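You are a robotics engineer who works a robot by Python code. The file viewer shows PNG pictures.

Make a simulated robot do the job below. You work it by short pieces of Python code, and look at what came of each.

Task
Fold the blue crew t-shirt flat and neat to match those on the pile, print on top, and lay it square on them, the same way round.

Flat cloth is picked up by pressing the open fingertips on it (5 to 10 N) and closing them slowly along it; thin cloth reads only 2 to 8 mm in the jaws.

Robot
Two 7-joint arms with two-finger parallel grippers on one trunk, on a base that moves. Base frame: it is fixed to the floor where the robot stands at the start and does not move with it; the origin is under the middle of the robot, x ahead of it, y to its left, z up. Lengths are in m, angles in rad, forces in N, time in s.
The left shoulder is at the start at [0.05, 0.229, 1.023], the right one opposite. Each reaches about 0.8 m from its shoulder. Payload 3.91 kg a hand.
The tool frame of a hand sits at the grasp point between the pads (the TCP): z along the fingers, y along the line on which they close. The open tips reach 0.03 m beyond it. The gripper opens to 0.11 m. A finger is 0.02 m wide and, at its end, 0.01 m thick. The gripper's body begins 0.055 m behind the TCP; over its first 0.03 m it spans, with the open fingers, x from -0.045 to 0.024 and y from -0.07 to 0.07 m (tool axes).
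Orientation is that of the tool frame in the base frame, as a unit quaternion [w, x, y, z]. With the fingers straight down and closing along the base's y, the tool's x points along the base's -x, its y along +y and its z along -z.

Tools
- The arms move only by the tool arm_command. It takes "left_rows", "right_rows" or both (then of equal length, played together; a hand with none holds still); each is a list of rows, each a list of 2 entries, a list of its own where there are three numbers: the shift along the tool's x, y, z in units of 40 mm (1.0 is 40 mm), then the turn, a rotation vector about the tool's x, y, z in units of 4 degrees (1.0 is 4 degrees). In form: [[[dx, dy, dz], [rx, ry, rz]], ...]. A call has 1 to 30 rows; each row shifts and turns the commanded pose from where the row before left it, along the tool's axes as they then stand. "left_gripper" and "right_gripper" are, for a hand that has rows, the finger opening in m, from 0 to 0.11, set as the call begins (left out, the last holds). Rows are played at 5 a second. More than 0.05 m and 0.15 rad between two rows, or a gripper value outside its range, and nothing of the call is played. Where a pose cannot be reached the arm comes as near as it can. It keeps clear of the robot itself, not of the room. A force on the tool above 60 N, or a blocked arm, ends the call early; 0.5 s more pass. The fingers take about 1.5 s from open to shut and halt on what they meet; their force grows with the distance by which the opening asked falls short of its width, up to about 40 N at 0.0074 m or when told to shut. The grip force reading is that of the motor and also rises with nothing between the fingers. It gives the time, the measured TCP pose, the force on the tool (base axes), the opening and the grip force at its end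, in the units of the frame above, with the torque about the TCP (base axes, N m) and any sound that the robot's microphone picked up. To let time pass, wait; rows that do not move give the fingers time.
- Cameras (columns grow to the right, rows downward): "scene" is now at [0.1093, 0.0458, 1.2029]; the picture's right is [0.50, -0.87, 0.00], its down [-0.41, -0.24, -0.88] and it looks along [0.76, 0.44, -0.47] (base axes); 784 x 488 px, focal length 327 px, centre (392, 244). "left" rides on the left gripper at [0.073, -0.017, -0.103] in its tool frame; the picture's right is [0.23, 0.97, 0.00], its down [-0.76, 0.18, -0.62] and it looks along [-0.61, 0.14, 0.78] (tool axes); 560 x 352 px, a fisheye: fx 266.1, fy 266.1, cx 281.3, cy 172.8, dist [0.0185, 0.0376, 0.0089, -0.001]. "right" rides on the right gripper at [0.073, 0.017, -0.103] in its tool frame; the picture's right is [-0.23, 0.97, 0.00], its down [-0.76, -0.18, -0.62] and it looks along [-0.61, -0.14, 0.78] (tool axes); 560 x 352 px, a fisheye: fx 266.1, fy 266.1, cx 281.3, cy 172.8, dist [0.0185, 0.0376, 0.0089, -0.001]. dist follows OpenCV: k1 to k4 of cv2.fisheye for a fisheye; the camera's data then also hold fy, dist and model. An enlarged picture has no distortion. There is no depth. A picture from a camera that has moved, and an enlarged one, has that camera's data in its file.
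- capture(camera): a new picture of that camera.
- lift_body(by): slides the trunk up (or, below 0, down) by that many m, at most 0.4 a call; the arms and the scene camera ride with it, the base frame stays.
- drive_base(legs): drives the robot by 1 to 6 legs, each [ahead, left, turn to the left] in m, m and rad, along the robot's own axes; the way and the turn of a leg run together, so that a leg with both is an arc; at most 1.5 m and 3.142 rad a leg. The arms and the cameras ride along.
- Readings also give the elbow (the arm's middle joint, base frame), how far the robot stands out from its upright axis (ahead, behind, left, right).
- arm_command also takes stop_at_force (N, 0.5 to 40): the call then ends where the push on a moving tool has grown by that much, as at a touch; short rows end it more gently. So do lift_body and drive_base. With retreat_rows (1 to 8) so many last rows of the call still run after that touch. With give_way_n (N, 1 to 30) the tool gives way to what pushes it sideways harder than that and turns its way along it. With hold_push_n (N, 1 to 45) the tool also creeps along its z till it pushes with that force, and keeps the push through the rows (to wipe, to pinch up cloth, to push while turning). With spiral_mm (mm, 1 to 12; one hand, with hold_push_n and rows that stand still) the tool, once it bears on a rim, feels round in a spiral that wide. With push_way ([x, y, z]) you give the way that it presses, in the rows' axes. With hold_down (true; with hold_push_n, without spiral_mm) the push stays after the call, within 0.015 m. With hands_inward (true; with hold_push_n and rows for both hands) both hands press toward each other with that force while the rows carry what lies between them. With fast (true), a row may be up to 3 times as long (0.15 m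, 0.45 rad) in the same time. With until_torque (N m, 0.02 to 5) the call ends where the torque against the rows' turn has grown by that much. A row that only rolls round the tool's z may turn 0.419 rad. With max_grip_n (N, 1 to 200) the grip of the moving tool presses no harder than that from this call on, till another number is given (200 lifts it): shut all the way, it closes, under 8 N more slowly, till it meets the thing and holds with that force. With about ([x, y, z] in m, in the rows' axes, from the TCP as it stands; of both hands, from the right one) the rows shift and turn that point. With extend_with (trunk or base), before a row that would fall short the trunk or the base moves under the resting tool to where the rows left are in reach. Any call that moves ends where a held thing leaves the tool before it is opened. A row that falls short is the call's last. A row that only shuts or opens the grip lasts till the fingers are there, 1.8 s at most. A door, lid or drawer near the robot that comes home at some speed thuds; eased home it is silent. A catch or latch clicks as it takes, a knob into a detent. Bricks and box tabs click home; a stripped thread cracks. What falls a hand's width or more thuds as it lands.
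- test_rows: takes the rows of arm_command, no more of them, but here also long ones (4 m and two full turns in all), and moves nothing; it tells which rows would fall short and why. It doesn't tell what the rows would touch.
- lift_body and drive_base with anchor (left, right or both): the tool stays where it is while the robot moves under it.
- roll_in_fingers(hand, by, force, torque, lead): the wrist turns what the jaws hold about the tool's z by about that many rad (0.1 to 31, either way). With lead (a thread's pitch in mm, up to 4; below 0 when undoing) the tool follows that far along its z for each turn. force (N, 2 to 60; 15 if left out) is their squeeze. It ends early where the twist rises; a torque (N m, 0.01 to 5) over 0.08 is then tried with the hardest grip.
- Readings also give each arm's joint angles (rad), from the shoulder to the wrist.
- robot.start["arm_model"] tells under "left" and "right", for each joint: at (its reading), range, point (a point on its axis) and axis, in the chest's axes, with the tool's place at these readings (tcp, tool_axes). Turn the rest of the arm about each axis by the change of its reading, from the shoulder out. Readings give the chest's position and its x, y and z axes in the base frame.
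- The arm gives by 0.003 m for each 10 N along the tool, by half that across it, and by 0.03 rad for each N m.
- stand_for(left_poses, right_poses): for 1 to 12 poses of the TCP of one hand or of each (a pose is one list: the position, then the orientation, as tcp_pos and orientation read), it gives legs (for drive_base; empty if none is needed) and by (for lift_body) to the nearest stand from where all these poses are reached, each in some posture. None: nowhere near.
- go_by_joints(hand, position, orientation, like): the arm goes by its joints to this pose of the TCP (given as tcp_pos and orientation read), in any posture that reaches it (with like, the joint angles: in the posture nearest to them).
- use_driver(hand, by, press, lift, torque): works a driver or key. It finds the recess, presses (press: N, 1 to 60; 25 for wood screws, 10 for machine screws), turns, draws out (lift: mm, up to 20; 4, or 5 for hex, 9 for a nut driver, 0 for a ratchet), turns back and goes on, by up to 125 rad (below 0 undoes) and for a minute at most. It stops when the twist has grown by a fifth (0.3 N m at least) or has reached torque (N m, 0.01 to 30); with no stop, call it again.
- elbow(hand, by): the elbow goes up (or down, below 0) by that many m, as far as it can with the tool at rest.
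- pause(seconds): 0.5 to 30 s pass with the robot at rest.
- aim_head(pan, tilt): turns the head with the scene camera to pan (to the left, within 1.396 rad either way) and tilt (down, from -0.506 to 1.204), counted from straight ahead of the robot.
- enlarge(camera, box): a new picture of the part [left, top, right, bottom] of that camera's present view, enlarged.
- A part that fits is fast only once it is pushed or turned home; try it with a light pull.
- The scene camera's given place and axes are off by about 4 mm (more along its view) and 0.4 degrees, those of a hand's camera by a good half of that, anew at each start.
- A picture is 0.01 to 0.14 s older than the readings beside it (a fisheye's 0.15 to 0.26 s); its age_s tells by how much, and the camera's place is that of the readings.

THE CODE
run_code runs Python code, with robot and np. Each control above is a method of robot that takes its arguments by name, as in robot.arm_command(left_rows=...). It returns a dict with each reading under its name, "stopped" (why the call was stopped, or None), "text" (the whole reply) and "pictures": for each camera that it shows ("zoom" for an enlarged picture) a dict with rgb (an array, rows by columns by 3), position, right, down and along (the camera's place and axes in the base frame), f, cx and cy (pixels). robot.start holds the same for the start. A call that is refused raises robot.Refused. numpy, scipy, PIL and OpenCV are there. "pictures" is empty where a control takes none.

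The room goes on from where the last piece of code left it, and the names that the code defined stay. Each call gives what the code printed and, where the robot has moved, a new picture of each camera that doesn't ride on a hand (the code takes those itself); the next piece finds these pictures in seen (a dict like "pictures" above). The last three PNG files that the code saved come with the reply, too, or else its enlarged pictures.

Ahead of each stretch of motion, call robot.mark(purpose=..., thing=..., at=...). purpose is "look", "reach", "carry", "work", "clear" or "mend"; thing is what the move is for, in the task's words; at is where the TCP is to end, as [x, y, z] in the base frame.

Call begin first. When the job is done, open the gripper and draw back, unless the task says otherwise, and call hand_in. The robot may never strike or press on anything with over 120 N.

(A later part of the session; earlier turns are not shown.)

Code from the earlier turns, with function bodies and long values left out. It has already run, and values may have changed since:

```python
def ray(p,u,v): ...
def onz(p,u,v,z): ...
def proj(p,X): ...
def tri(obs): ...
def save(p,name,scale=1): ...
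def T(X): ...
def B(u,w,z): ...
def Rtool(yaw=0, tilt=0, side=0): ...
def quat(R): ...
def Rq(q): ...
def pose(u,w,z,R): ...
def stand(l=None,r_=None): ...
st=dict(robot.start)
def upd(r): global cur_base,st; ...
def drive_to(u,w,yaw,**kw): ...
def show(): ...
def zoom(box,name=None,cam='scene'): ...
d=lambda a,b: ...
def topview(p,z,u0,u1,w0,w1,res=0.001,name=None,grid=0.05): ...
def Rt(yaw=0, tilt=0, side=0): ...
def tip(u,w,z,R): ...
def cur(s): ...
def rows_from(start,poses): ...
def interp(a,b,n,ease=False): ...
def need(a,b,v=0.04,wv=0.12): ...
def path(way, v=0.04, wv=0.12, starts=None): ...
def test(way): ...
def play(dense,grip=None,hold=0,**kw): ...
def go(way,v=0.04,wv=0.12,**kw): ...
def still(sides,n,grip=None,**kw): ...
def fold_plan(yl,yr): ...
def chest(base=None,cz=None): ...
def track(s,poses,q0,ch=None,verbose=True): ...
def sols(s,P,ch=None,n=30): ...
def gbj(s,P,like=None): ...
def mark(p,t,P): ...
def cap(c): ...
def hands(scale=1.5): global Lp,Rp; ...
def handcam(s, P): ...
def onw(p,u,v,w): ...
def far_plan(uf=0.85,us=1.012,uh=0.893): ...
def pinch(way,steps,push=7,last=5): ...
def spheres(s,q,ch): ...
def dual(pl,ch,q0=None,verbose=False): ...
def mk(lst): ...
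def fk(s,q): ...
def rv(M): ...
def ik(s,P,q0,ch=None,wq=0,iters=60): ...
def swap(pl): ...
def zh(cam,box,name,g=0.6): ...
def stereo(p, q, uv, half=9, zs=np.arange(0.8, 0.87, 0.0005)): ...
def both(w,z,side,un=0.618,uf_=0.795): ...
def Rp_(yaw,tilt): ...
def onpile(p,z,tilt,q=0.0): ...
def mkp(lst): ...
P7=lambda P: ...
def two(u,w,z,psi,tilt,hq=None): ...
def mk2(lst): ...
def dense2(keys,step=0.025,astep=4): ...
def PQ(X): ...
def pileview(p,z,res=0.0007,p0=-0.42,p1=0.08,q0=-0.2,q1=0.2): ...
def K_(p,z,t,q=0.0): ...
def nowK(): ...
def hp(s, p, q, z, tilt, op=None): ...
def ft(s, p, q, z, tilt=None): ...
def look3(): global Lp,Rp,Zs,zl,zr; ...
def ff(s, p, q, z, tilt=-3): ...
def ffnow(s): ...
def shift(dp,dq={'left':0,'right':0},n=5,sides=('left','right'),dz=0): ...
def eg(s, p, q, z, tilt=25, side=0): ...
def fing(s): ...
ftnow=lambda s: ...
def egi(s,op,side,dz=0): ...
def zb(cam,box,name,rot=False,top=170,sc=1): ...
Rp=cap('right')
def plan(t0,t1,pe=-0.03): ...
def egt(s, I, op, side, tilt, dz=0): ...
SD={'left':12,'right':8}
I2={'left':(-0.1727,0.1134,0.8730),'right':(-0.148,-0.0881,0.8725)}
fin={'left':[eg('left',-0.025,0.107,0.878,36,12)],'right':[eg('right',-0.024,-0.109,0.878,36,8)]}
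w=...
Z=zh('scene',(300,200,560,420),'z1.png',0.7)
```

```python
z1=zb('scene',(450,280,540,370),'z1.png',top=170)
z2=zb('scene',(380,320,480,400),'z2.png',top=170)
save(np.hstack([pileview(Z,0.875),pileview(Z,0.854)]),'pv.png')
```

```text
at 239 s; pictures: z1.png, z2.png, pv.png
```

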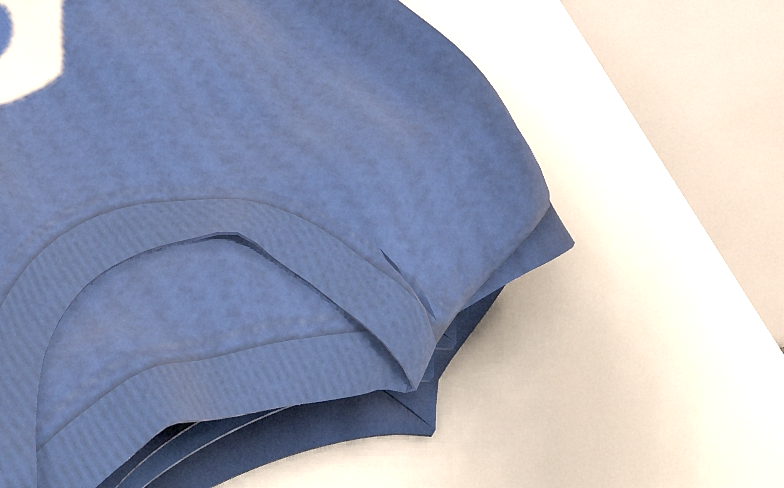

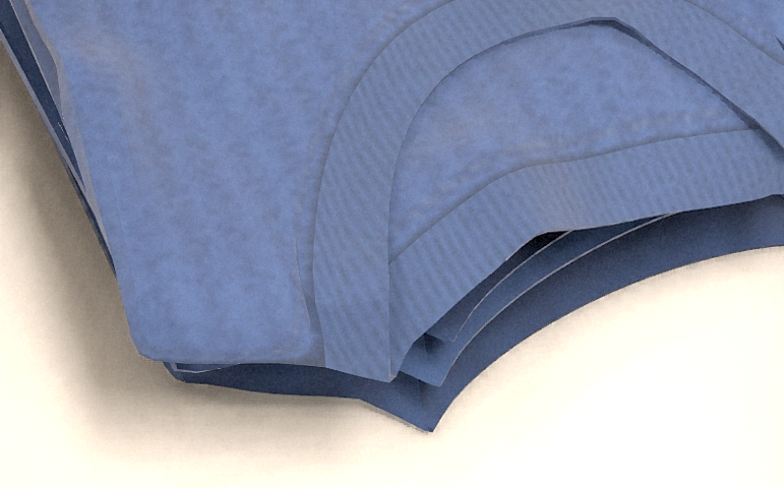

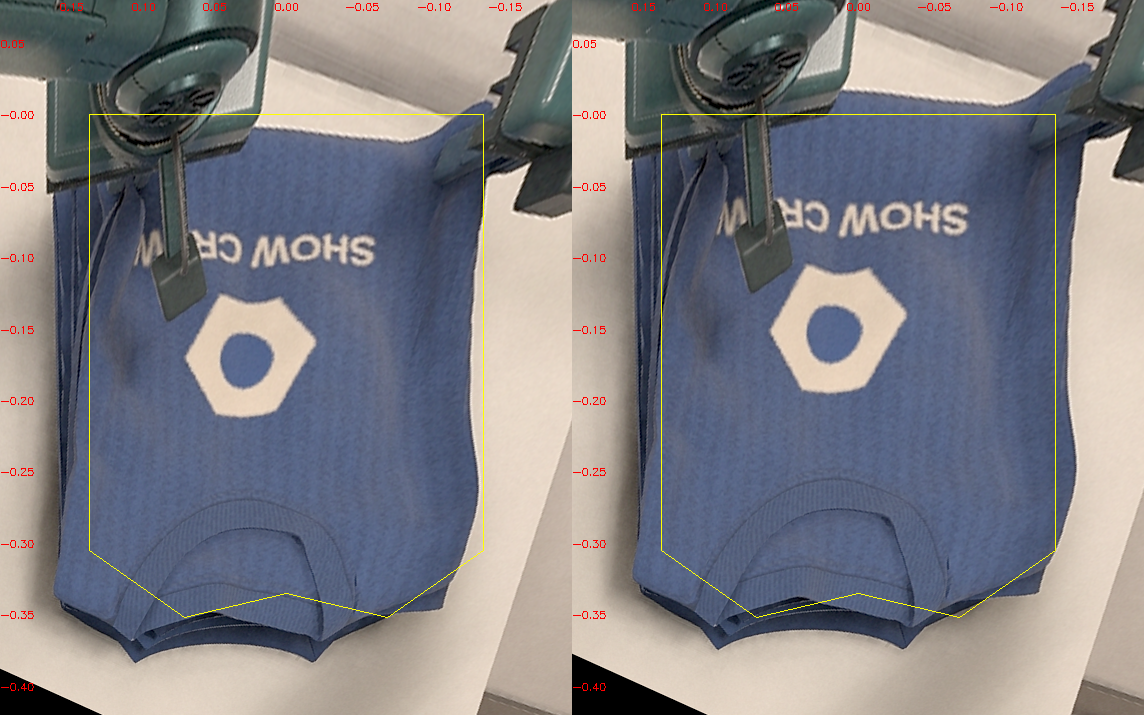

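```python
for nm,pic,px,zs in(('botL neck',z2,(432,431),(0.803,0.81)),('botR neck',z1,(434,435),(0.803,0.81)),('midL neck',z2,(441,385),(0.82,0.83,0.84)),('topL neck',z2,(446,342),(0.84,0.854)),
  ('midR',z1,(436,378),(0.82,0.83,0.84)),('topR',z1,(457,348),(0.84,0.854)),('botL sh',z2,(180,378),(0.803,0.81)),
  ('my neckL',z2,(392,380),(0.86,0.87,0.88)),('my neckR',z1,(414,389),(0.86,0.87,0.88)),('my shL',z2,(140,358),(0.86,0.87,0.88)),('my shR',z1,(549,200),(0.86,0.87,0.88,0.89)),('hem R',z1,(574,245),(0.855,0.865))):
    print(nm,[PQ(onz(pic,*px,z)).round(3) for z in zs])
print(PQ(z1['position']))
save(np.hstack([pileview(Z,0.805),pileview(Z,0.83)]),'pv.png')
zb('scene',(320,240,420,390),'z2.png',top=150)
hands()
```

```text
botL neck [array([-0.353,  0.08 ,  0.803]), array([-0.356,  0.082,  0.81 ])]
botR neck [array([-0.352, -0.064,  0.803]), array([-0.355, -0.059,  0.81 ])]
midL neck [array([-0.349,  0.077,  0.82 ]), array([-0.354,  0.08 ,  0.83 ]), array([-0.359,  0.084,  0.84 ])]
topL neck [array([-0.348,  0.076,  0.84 ]), array([-0.355,  0.082,  0.854])]
midR [array([-0.342, -0.068,  0.82 ]), array([-0.347, -0.062,  0.83 ]), array([-0.352, -0.056,  0.84 ])]
topR [array([-0.345, -0.07 ,  0.84 ]), array([-0.352, -0.06 ,  0.854])]
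botL sh [array([-0.309,  0.138,  0.803]), array([-0.312,  0.14 ,  0.81 ])]
my neckL [array([-0.361,  0.102,  0.86 ]), array([-0.366,  0.106,  0.87 ]), array([-0.371,  0.109,  0.88 ])]
my neckR [array([-0.362, -0.034,  0.86 ]), array([-0.366, -0.027,  0.87 ]), array([-0.371, -0.021,  0.88 ])]
my shL [array([-0.329,  0.16 ,  0.86 ]), array([-0.334,  0.162,  0.87 ]), array([-0.34 ,  0.164,  0.88 ])]
my shR [array([-0.32 , -0.127,  0.86 ]), array([-0.325, -0.119,  0.87 ]), array([-0.331, -0.11 ,  0.88 ]), array([-0.336, -0.102,  0.89 ])]
hem R [array([-0.336, -0.125,  0.855]), array([-0.341, -0.117,  0.865])]
[-0.59144428  0.27242383  1.3481    ]
at 239 s; pictures: z2.png, l.png, r.png
```

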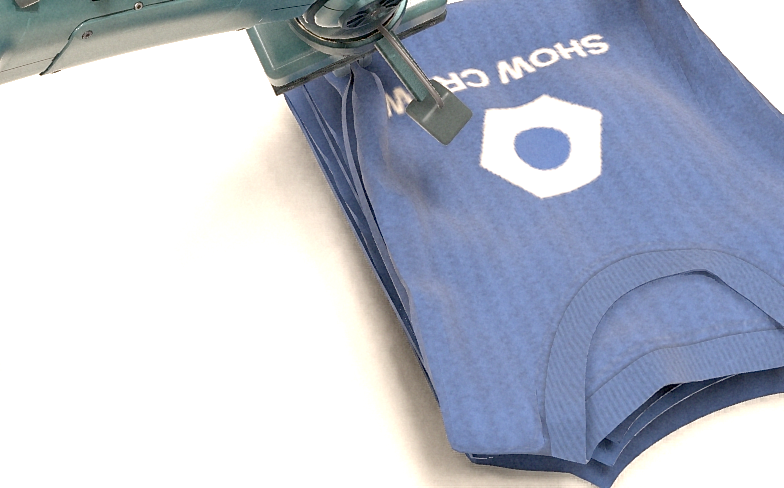

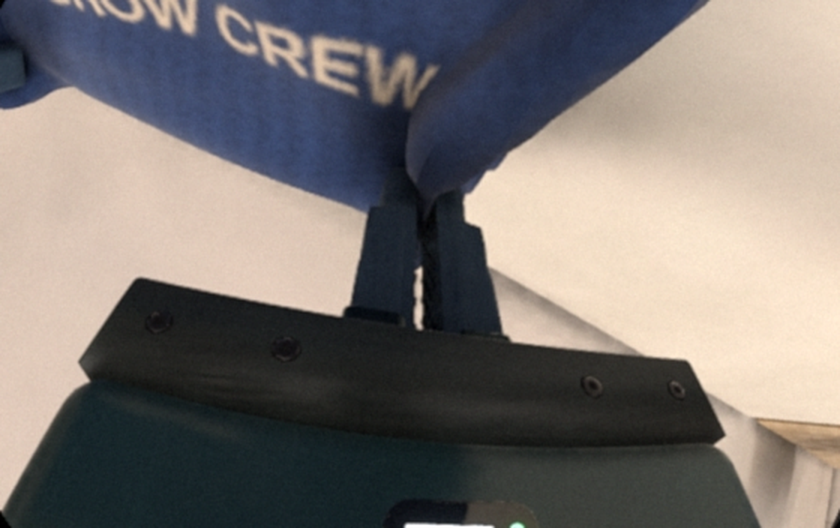

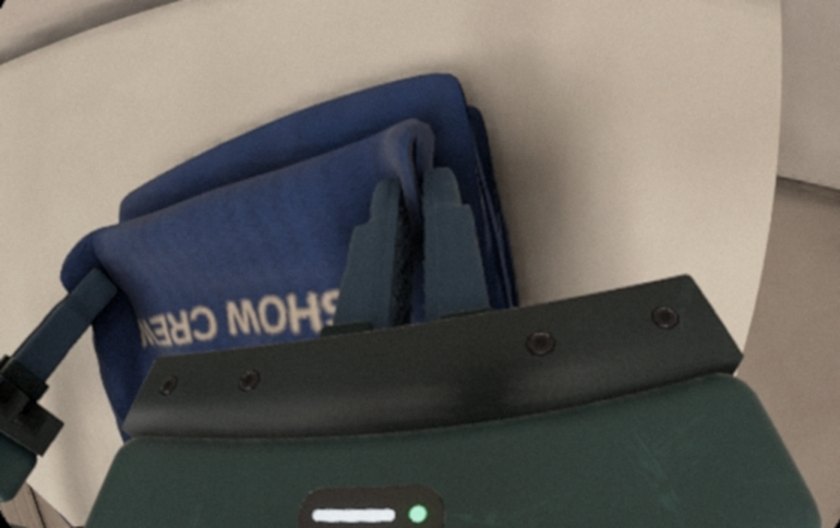

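```python
print('pile farR',PQ(onz(Rp,455/1.5,76/1.5,0.854)).round(4),'pile farL',PQ(onz(Rp,121/1.5,203/1.5,0.854)).round(4))
w={'left':[eg('left',-0.040,0.103,0.893,35,12),eg('left',-0.035,0.103,0.880,35,12)],
   'right':[eg('right',-0.032,-0.113,0.895,35,8),eg('right',-0.027,-0.113,0.880,35,8)]}
test(w)
mark('carry','blue crew t-shirt',w['left'][-1])
go(w,v=0.006)
show();print(fing('left'),fing('right'))
zr=zb('right',(30,0,400,260),'z3.png',top=150)
Z=zh('scene',(300,200,560,420),'z1.png',0.7)
save(np.hstack([pileview(Z,0.875),pileview(zr,0.88)]),'pv.png')
```

```text
pile farR [ 0.0051 -0.1273  0.854 ] pile farL [0.0031 0.1438 0.854 ]
every row is in reach
base [ 0.385 -0.608] 5.0 chest z 1.1821 stopped None t 240.9
left tcp [ 1.0659 -0.6106  0.9055] z [ 0.6   0.01 -0.8 ] y [-0.3   0.93 -0.21] F [-0.4 -0.5  1.9] open 0.0045 gf 40.0 
    q [1.443, -0.239, -1.95, 0.543, 1.264, -0.846, 1.335] elbow [ 0.72 -0.45  1.14]
right tcp [ 1.1414 -0.8225  0.9057] z [ 0.51  0.28 -0.81] y [ 0.3  -0.94 -0.14] F [-1.2  0.4  0.6] open 0.007 gf 15.2 
    q [1.389, 0.379, -1.684, 0.461, -1.197, 0.761, -0.246] elbow [ 0.75 -0.91  1.13]
(array([-0.0351,  0.1007,  0.8819]), array([-0.0351,  0.1051,  0.881 ])) (array([-0.0279, -0.11  ,  0.8819]), array([-0.028 , -0.1169,  0.8809]))
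at 241 s; pictures: scene, z3.png, z1.png, pv.png
```

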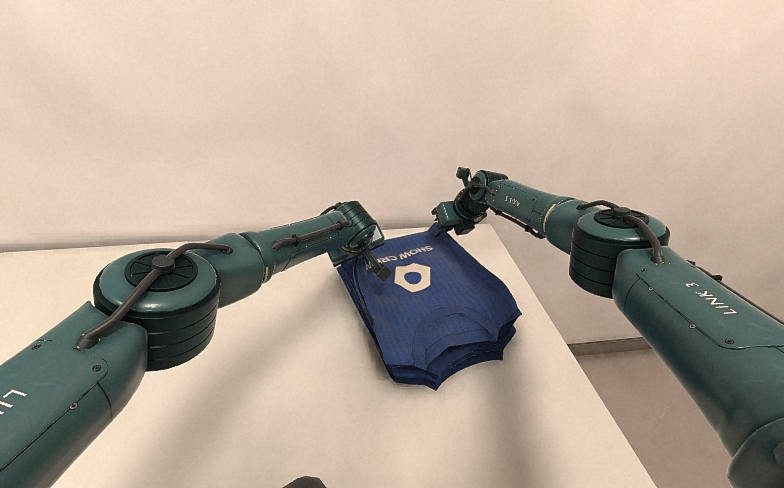

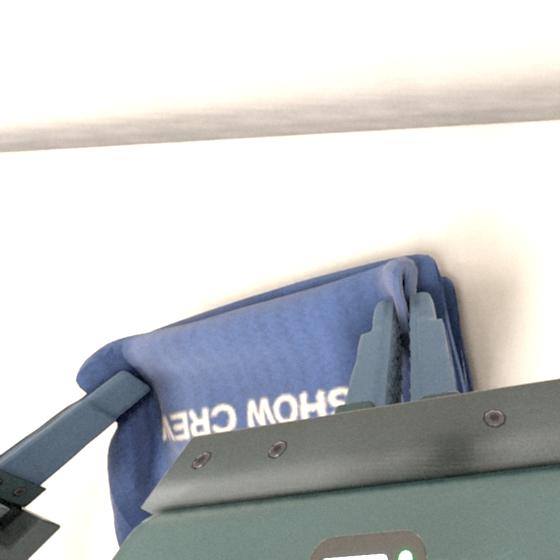

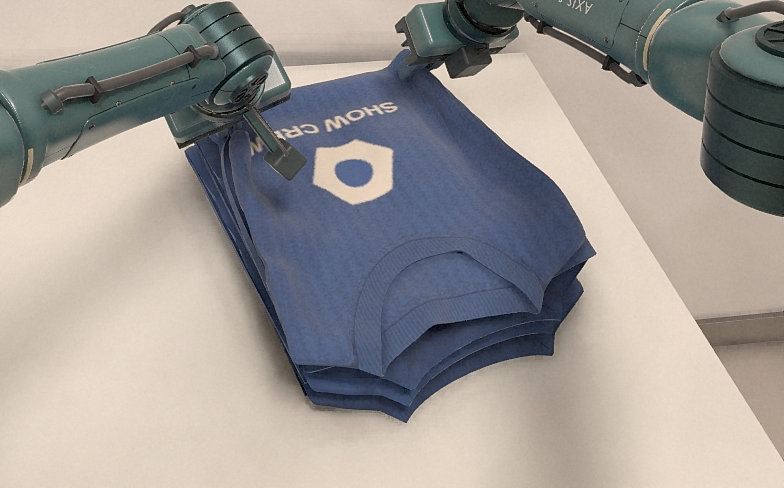

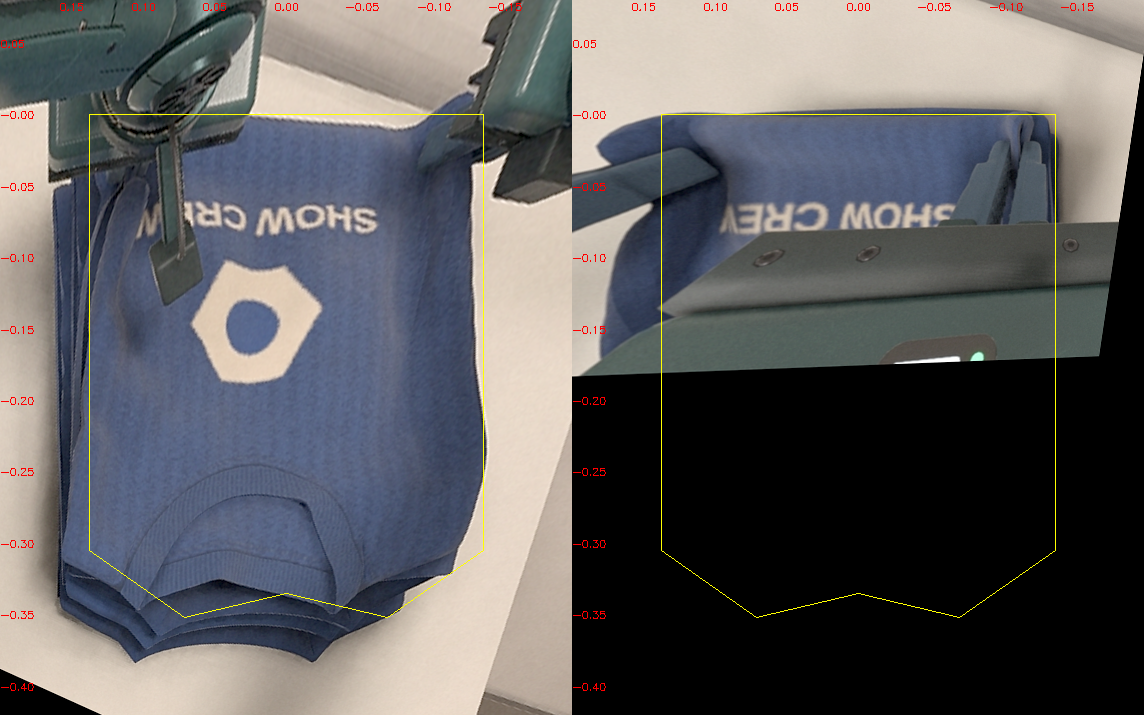

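```python
I3={'left':(-0.036,0.1007,0.883),'right':(-0.029,-0.110,0.883)}
wa={s:[egt(s,I3[s],0.028,SD[s],35,0.001)] for s in I3}
wb={s:[egt(s,I3[s],0.05,SD[s],35,0.003)] for s in I3}
wc={'left':[eg('left',-0.05,0.128,0.905,35,12),eg('left',-0.09,0.14,0.945,30,10)],'right':[eg('right',-0.043,-0.137,0.905,35,8),eg('right',-0.085,-0.145,0.945,30,8)]}
r=test({s:wa[s]+wb[s]+wc[s] for s in wa})
mark('clear','blue crew t-shirt',wc['left'][-1])
go(wa,v=0.007,grip={'left':0.028,'right':0.028})
go(wb,v=0.007,grip={'left':0.05,'right':0.05})
show();print(fing('left'),fing('right'))
zr=zb('right',(100,0,400,260),'z3.png',top=150)
zl=zb('left',(150,0,450,260),'z2.png',top=170)
Z=zh('scene',(300,200,560,420),'z1.png',0.7)
```

```text
every row is in reach
base [ 0.385 -0.608] 5.0 chest z 1.1821 stopped None t 242.7
left tcp [ 1.0587 -0.589   0.9054] z [ 0.6   0.01 -0.8 ] y [-0.3   0.93 -0.22] F [ 0.2 -0.5 -0.2] open 0.0498 gf 0.1 
    q [1.484, -0.119, -1.965, 0.745, 1.211, -0.846, 1.443] elbow [ 0.72 -0.41  1.15]
right tcp [ 1.1469 -0.8433  0.9079] z [ 0.51  0.29 -0.81] y [ 0.31 -0.94 -0.14] F [-0.2  0.3 -1.4] open 0.0498 gf 0.1 
    q [1.375, 0.325, -1.62, 0.279, -1.14, 0.826, -0.414] elbow [ 0.76 -0.89  1.12]
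(array([-0.0354,  0.1011,  0.8868]), array([-0.0352,  0.1497,  0.876 ])) (array([-0.0292, -0.1102,  0.8871]), array([-0.0288, -0.1595,  0.8801]))
at 243 s; pictures: scene, z3.png, z2.png, z1.png
```

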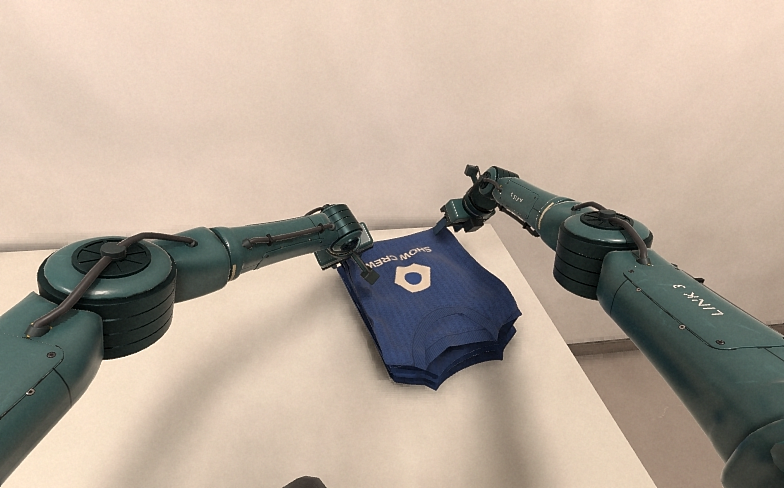

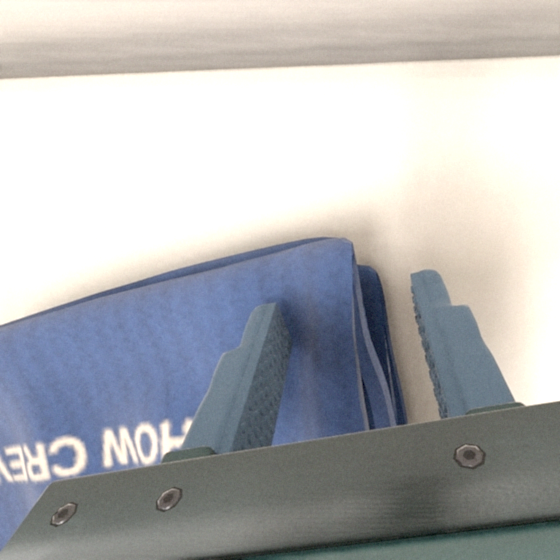

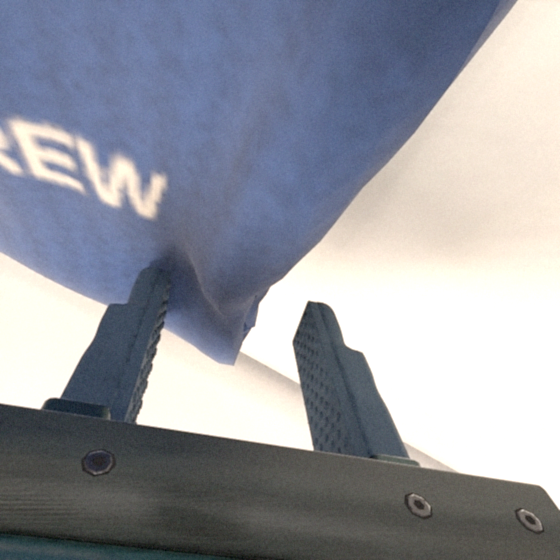

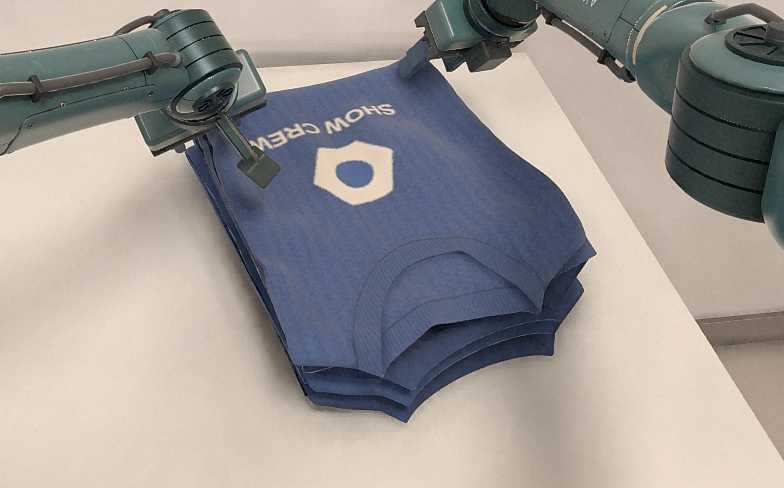

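```python
wc={'left':[eg('left',-0.045,0.128,0.905,35,12),eg('left',-0.10,0.17,0.945,30,10),eg('left',-0.27,0.25,0.96,15,10)],
    'right':[eg('right',-0.040,-0.137,0.907,35,8),eg('right',-0.10,-0.17,0.945,30,8),eg('right',-0.33,-0.21,0.945,10,12)]}
r=test(wc)
mark('clear','blue crew t-shirt',wc['left'][-1])
d1=path({s:wc[s][:1] for s in wc},0.01); d2=path({s:wc[s][1:] for s in wc},0.028,starts={s:wc[s][0] for s in wc})
play({s:d1[s]+d2[s] for s in wc})
show()
zr=zb('right',(60,0,380,260),'z3.png',top=150)
zl=zb('left',(0,0,330,260),'z2.png',top=170)
Z=zh('scene',(300,200,560,420),'z1.png',0.7)
```

```text
every row is in reach
base [ 0.385 -0.608] 5.0 chest z 1.1829 stopped None t 246.2
left tcp [ 0.8063 -0.5397  0.9891] z [ 0.29 -0.08 -0.95] y [-0.3   0.94 -0.17] F [ 0.3 -0.6 -0.4] open 0.0498 gf 0.0 
    q [1.847, 0.426, -1.908, 1.991, 1.412, -1.162, 1.857] elbow [ 0.69 -0.24  1.26]
right tcp [ 0.8956 -1.0051  0.9744] z [ 0.1   0.24 -0.96] y [ 0.3  -0.93 -0.2 ] F [ 0.6  0.4 -0.3] open 0.0498 gf 0.0 
    q [1.723, 1.288, -1.843, 1.501, -1.306, 1.281, -0.04] elbow [ 0.58 -1.12  1.19]
at 246 s; pictures: scene, z3.png, z2.png, z1.png
```

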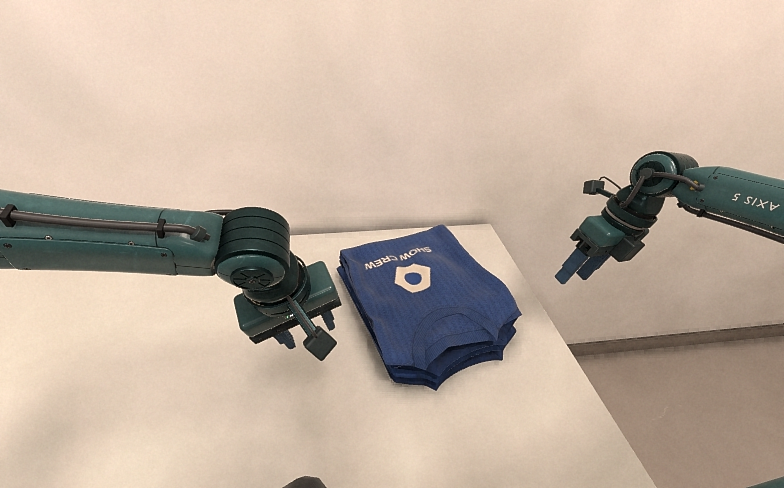

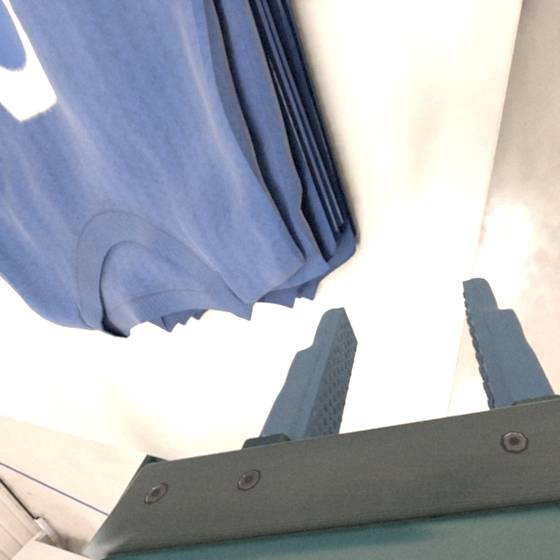

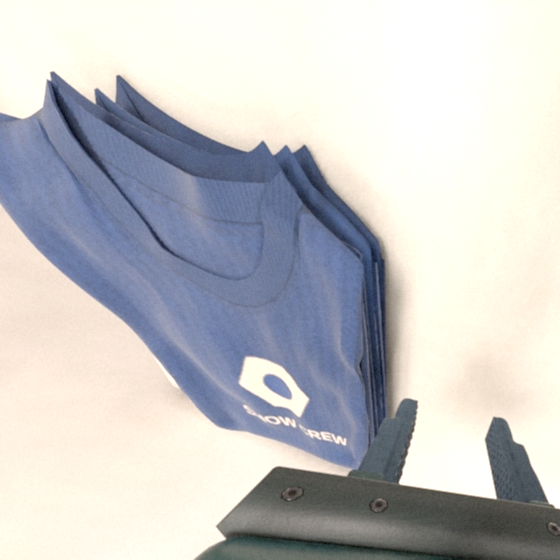

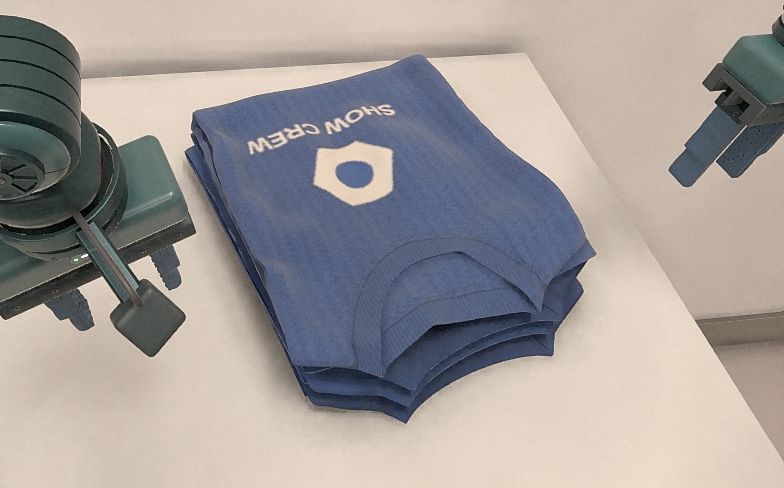

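```python
zr=zb('right',(130,0,300,170),'z3.png',top=170)
zs=zb('scene',(330,215,540,400),'z1.png',top=190)
Lp=cap('left');Rp=cap('right')
save(np.hstack([pileview(zs,0.88),pileview(Rp,0.88),pileview(Lp,0.88)]),'pv.png')
```

```text
at 246 s; pictures: z3.png, z1.png, pv.png
```

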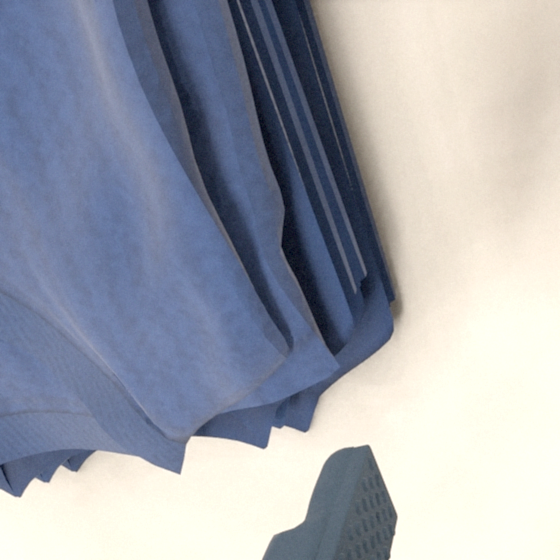

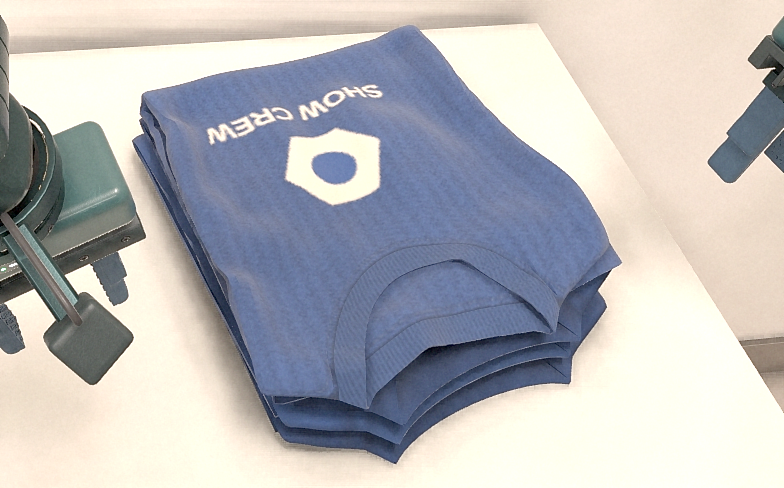

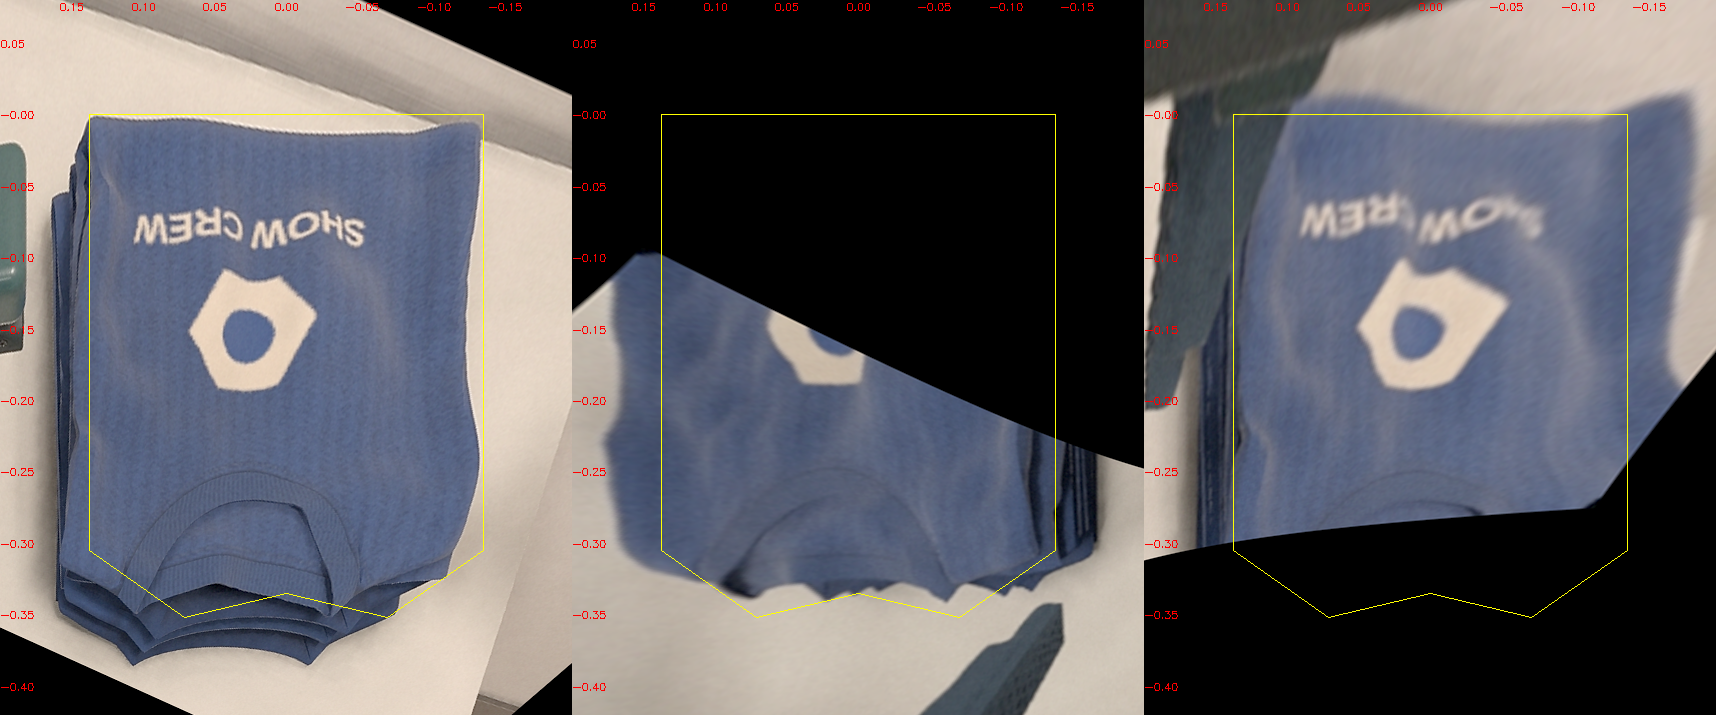

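```python
print(PQ(Lp['position']),PQ(Rp['position']))
za=zb('scene',(405,215,475,265),'z1.png',top=190)
zc=zb('scene',(325,235,405,335),'z2.png',top=170)
zl=zb('left',(70,170,250,290),'z3.png',top=190)
```

```text
[-0.37457988  0.2511751   1.0711    ] [-0.28105078 -0.25650929  1.0823    ]
at 246 s; pictures: z1.png, z2.png, z3.png
```

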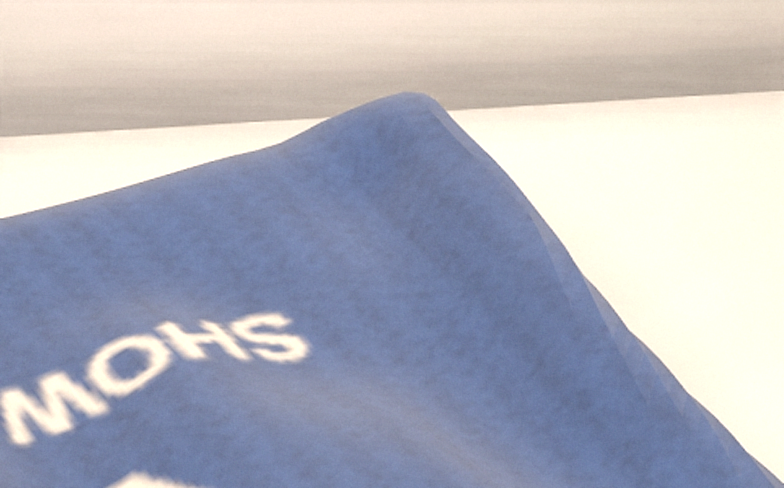

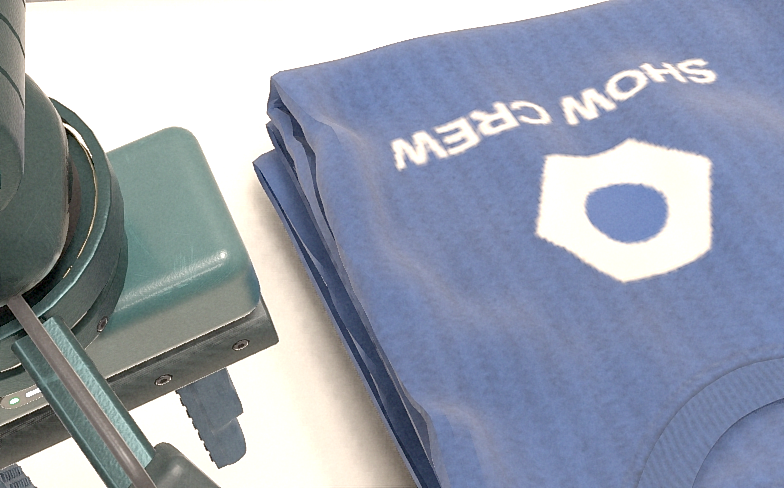

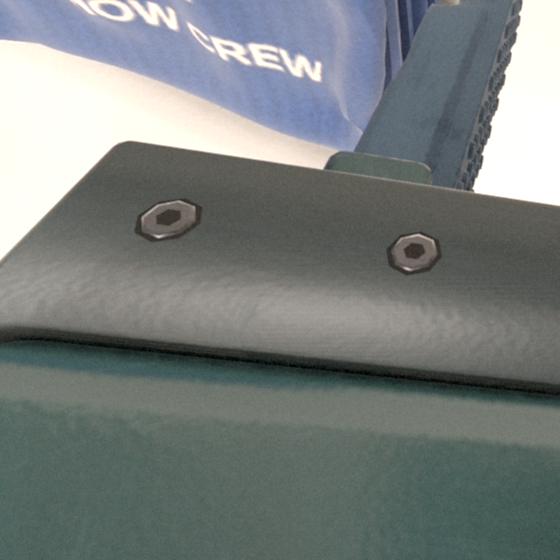

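```python
zl=zb('left',(0,20,240,230),'z3.png',top=190,sc=2)
zs=zb('scene',(330,215,540,400),'z1.png',top=190,sc=1.5)
```

```text
at 246 s; pictures: z3.png, z1.png
```

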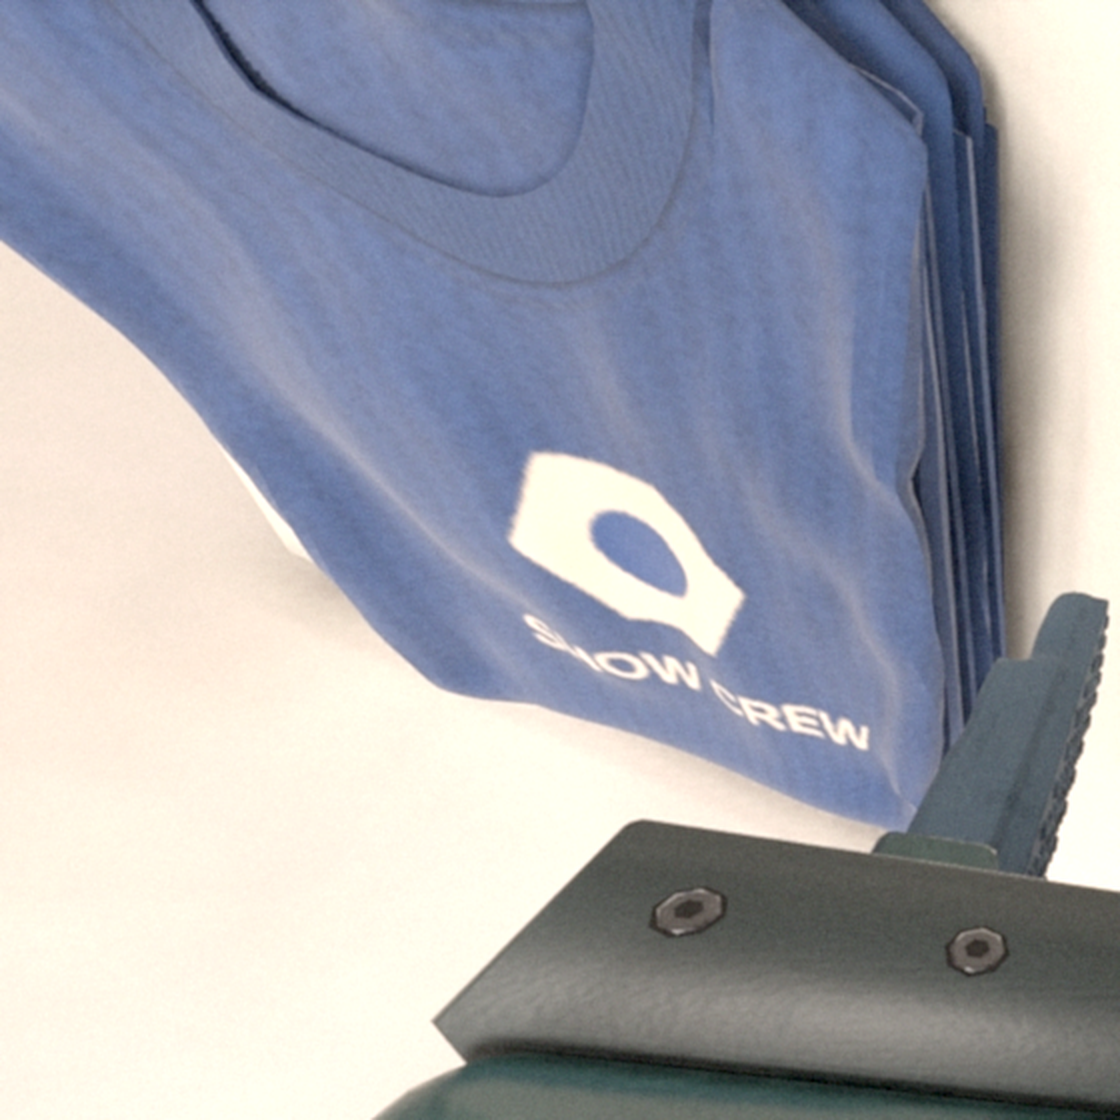

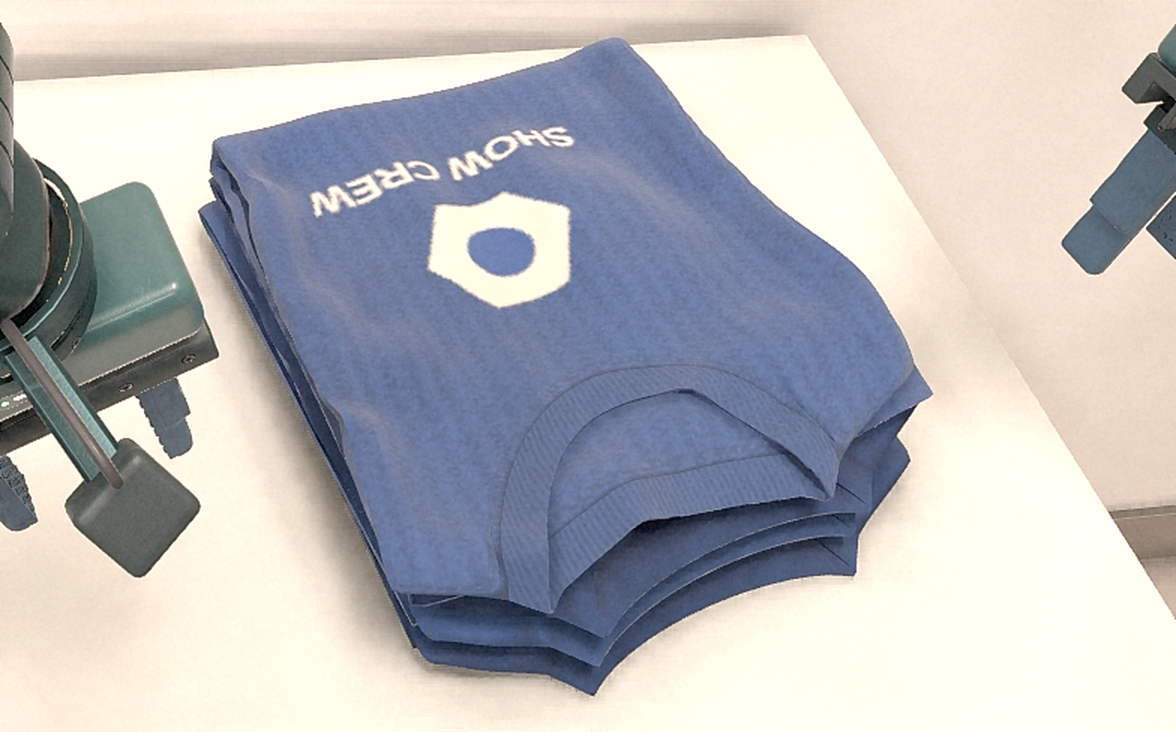

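```python
pts={'far right corner':((440,686),(620,38)),'table corner':((287,548),(807,36)),'logo nr':((531,451),(569,279)),'logo nl':((652,487),(499,308)),'logo l':((746,594),(427,265)),'logo fl':((716,655),(435,206)),'logo r':((507,540),(570,207)),
'W':((869,728),(316,217)),'left shoulder':((922,140),(388,590)),'left kink':((903,490),(322,397)),'collar notch':((268,95),(690,389)),'pile bottom shL':((984,80),(428,661))}
for k,(a,b) in pts.items():
    X,e=tri([(zl,a[0]/2,a[1]/2),(zs,b[0]/1.5,b[1]/1.5)]); print(k,PQ(X).round(3),np.round(e,4))
for k,(a,b) in {'right shoulder':((291,347),(914,365)),'hem R':((339,368),(932,394)),'neck R':((181,473),(831,499))}.items():
    X,e=tri([(zr,*a),(zs,b[0]/1.5,b[1]/1.5)]); print(k,PQ(X).round(3),np.round(e,4))
```

```text
far right corner [-0.05  -0.107  0.912] [0.0009 0.0009]
table corner [-0.005 -0.297  0.835] [0.0003 0.0003]
logo nr [-0.21   0.019  0.904] [0.0004 0.0004]
logo nl [-0.213  0.059  0.905] [0.0001 0.0001]
logo l [-0.176  0.079  0.906] [0.002 0.002]
logo fl [-0.141  0.058  0.91 ] [0.0015 0.0015]
logo r [-0.174 -0.002  0.913] [0.0011 0.0011]
W [-0.123  0.116  0.908] [0.0021 0.0021]
left shoulder [-0.328  0.165  0.909] [0.0028 0.0028]
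left kink [-0.265  0.166  0.941] [0.005 0.005]
collar notch [-0.29   0.004  0.904] [0.0008 0.0008]
pile bottom shL [-0.323  0.145  0.838] [0.0031 0.0031]
right shoulder [-0.305 -0.122  0.873] [0.0025 0.0025]
hem R [-0.316 -0.129  0.86 ] [0.0035 0.0035]
neck R [-0.345 -0.044  0.862] [0.0029 0.0029]
at 246 s; pictures: none, as the robot has not moved
```

```python
wf={'left':[eg('left',-0.33,0.36,1.03,10,5)],'right':[eg('right',-0.42,-0.26,1.03,10,8)]}
r=test(wf)
if 'every row is in reach' in r['text']:
    mark('clear','blue crew t-shirt',wf['left'][-1])
    go(wf,v=0.028,grip={'left':0.09,'right':0.09})
show()
zs=zb('scene',(310,205,560,410),'z1.png',top=210,sc=1.3)
save(np.hstack([pileview(zs,0.878),pileview(zs,0.805)]),'pv.png')
```

```text
every row is in reach
base [ 0.385 -0.608] 5.0 chest z 1.1825 stopped None t 247.9
left tcp [ 0.7187 -0.4548  1.0599] z [ 0.19 -0.03 -0.98] y [-0.3   0.95 -0.09] F [ 0.2 -1.1  0.1] open 0.0896 gf 0.1 
    q [2.059, 0.764, -1.829, 2.313, 1.7, -1.347, 1.74] elbow [ 0.61 -0.16  1.29]
right tcp [ 0.8248 -1.0789  1.0599] z [ 0.12  0.18 -0.98] y [ 0.31 -0.94 -0.14] F [ 0.2  0.5 -0.5] open 0.0899 gf 0.0 
    q [1.89, 1.55, -1.698, 1.621, -1.389, 1.609, -0.124] elbow [ 0.51 -1.14  1.19]
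at 248 s; pictures: scene, z1.png, pv.png
```

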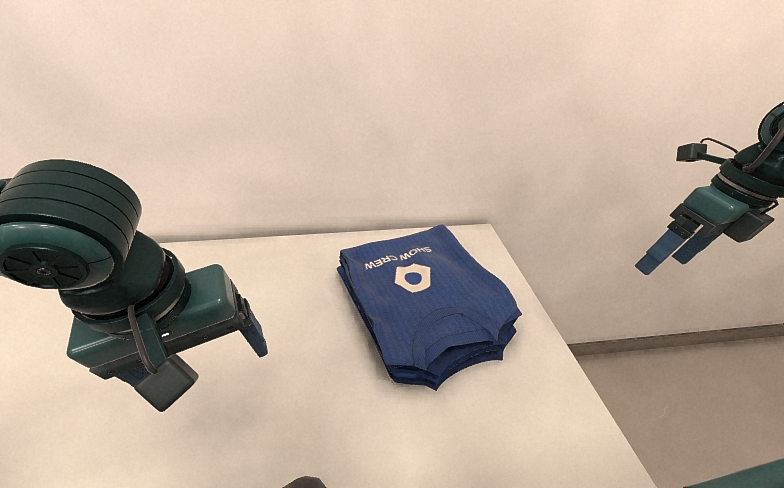

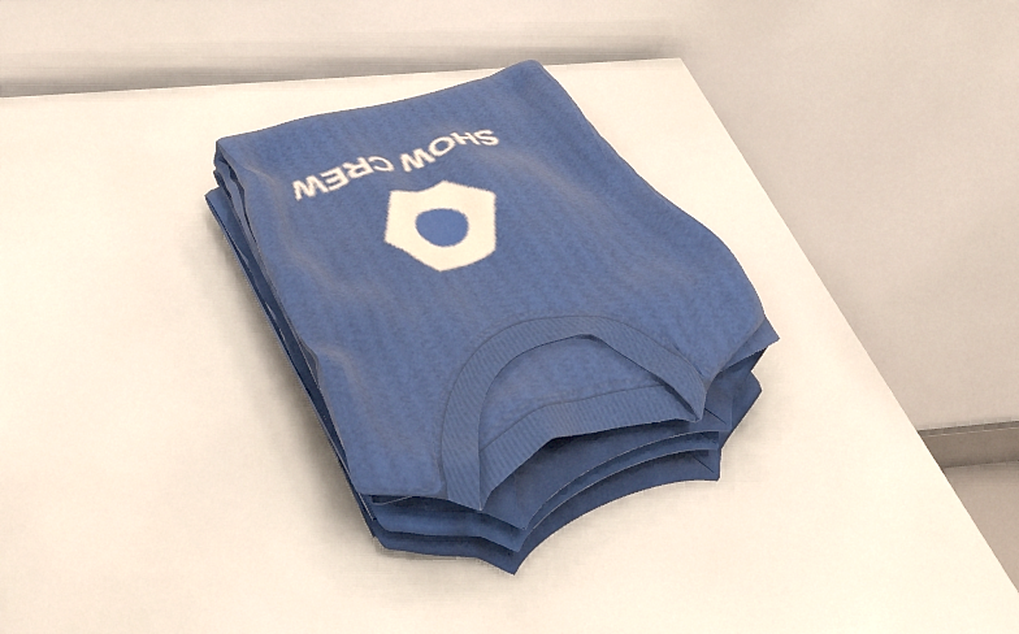

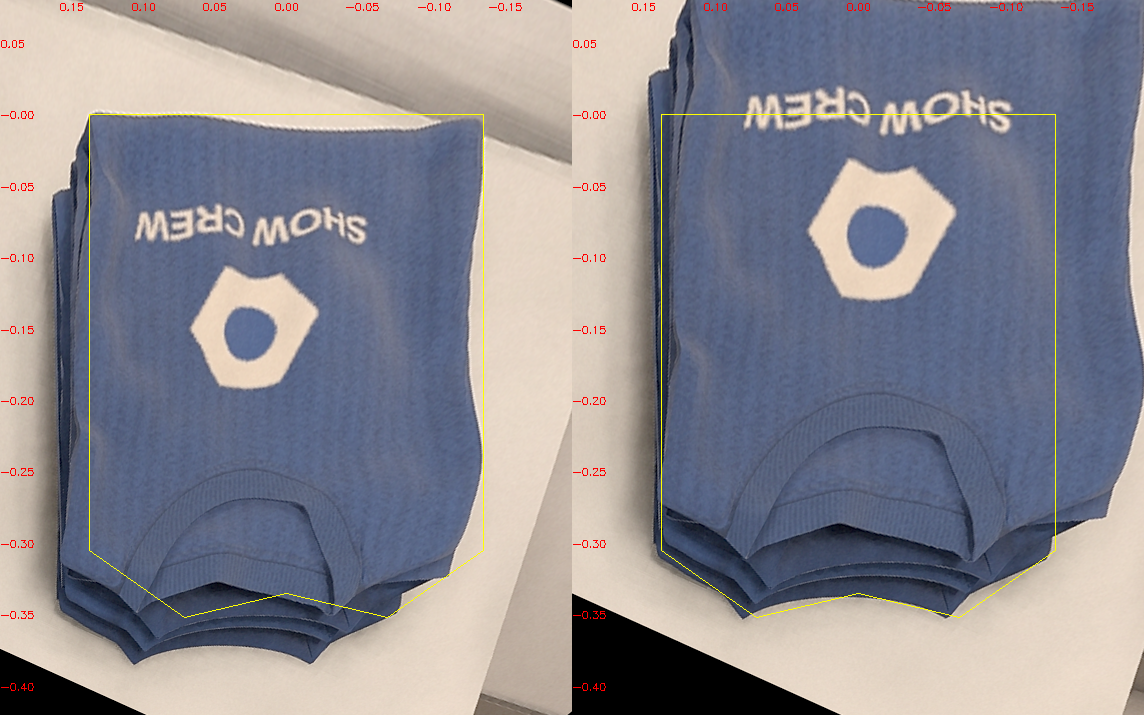

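Request:
hand_in()

```text
Handed in.
```

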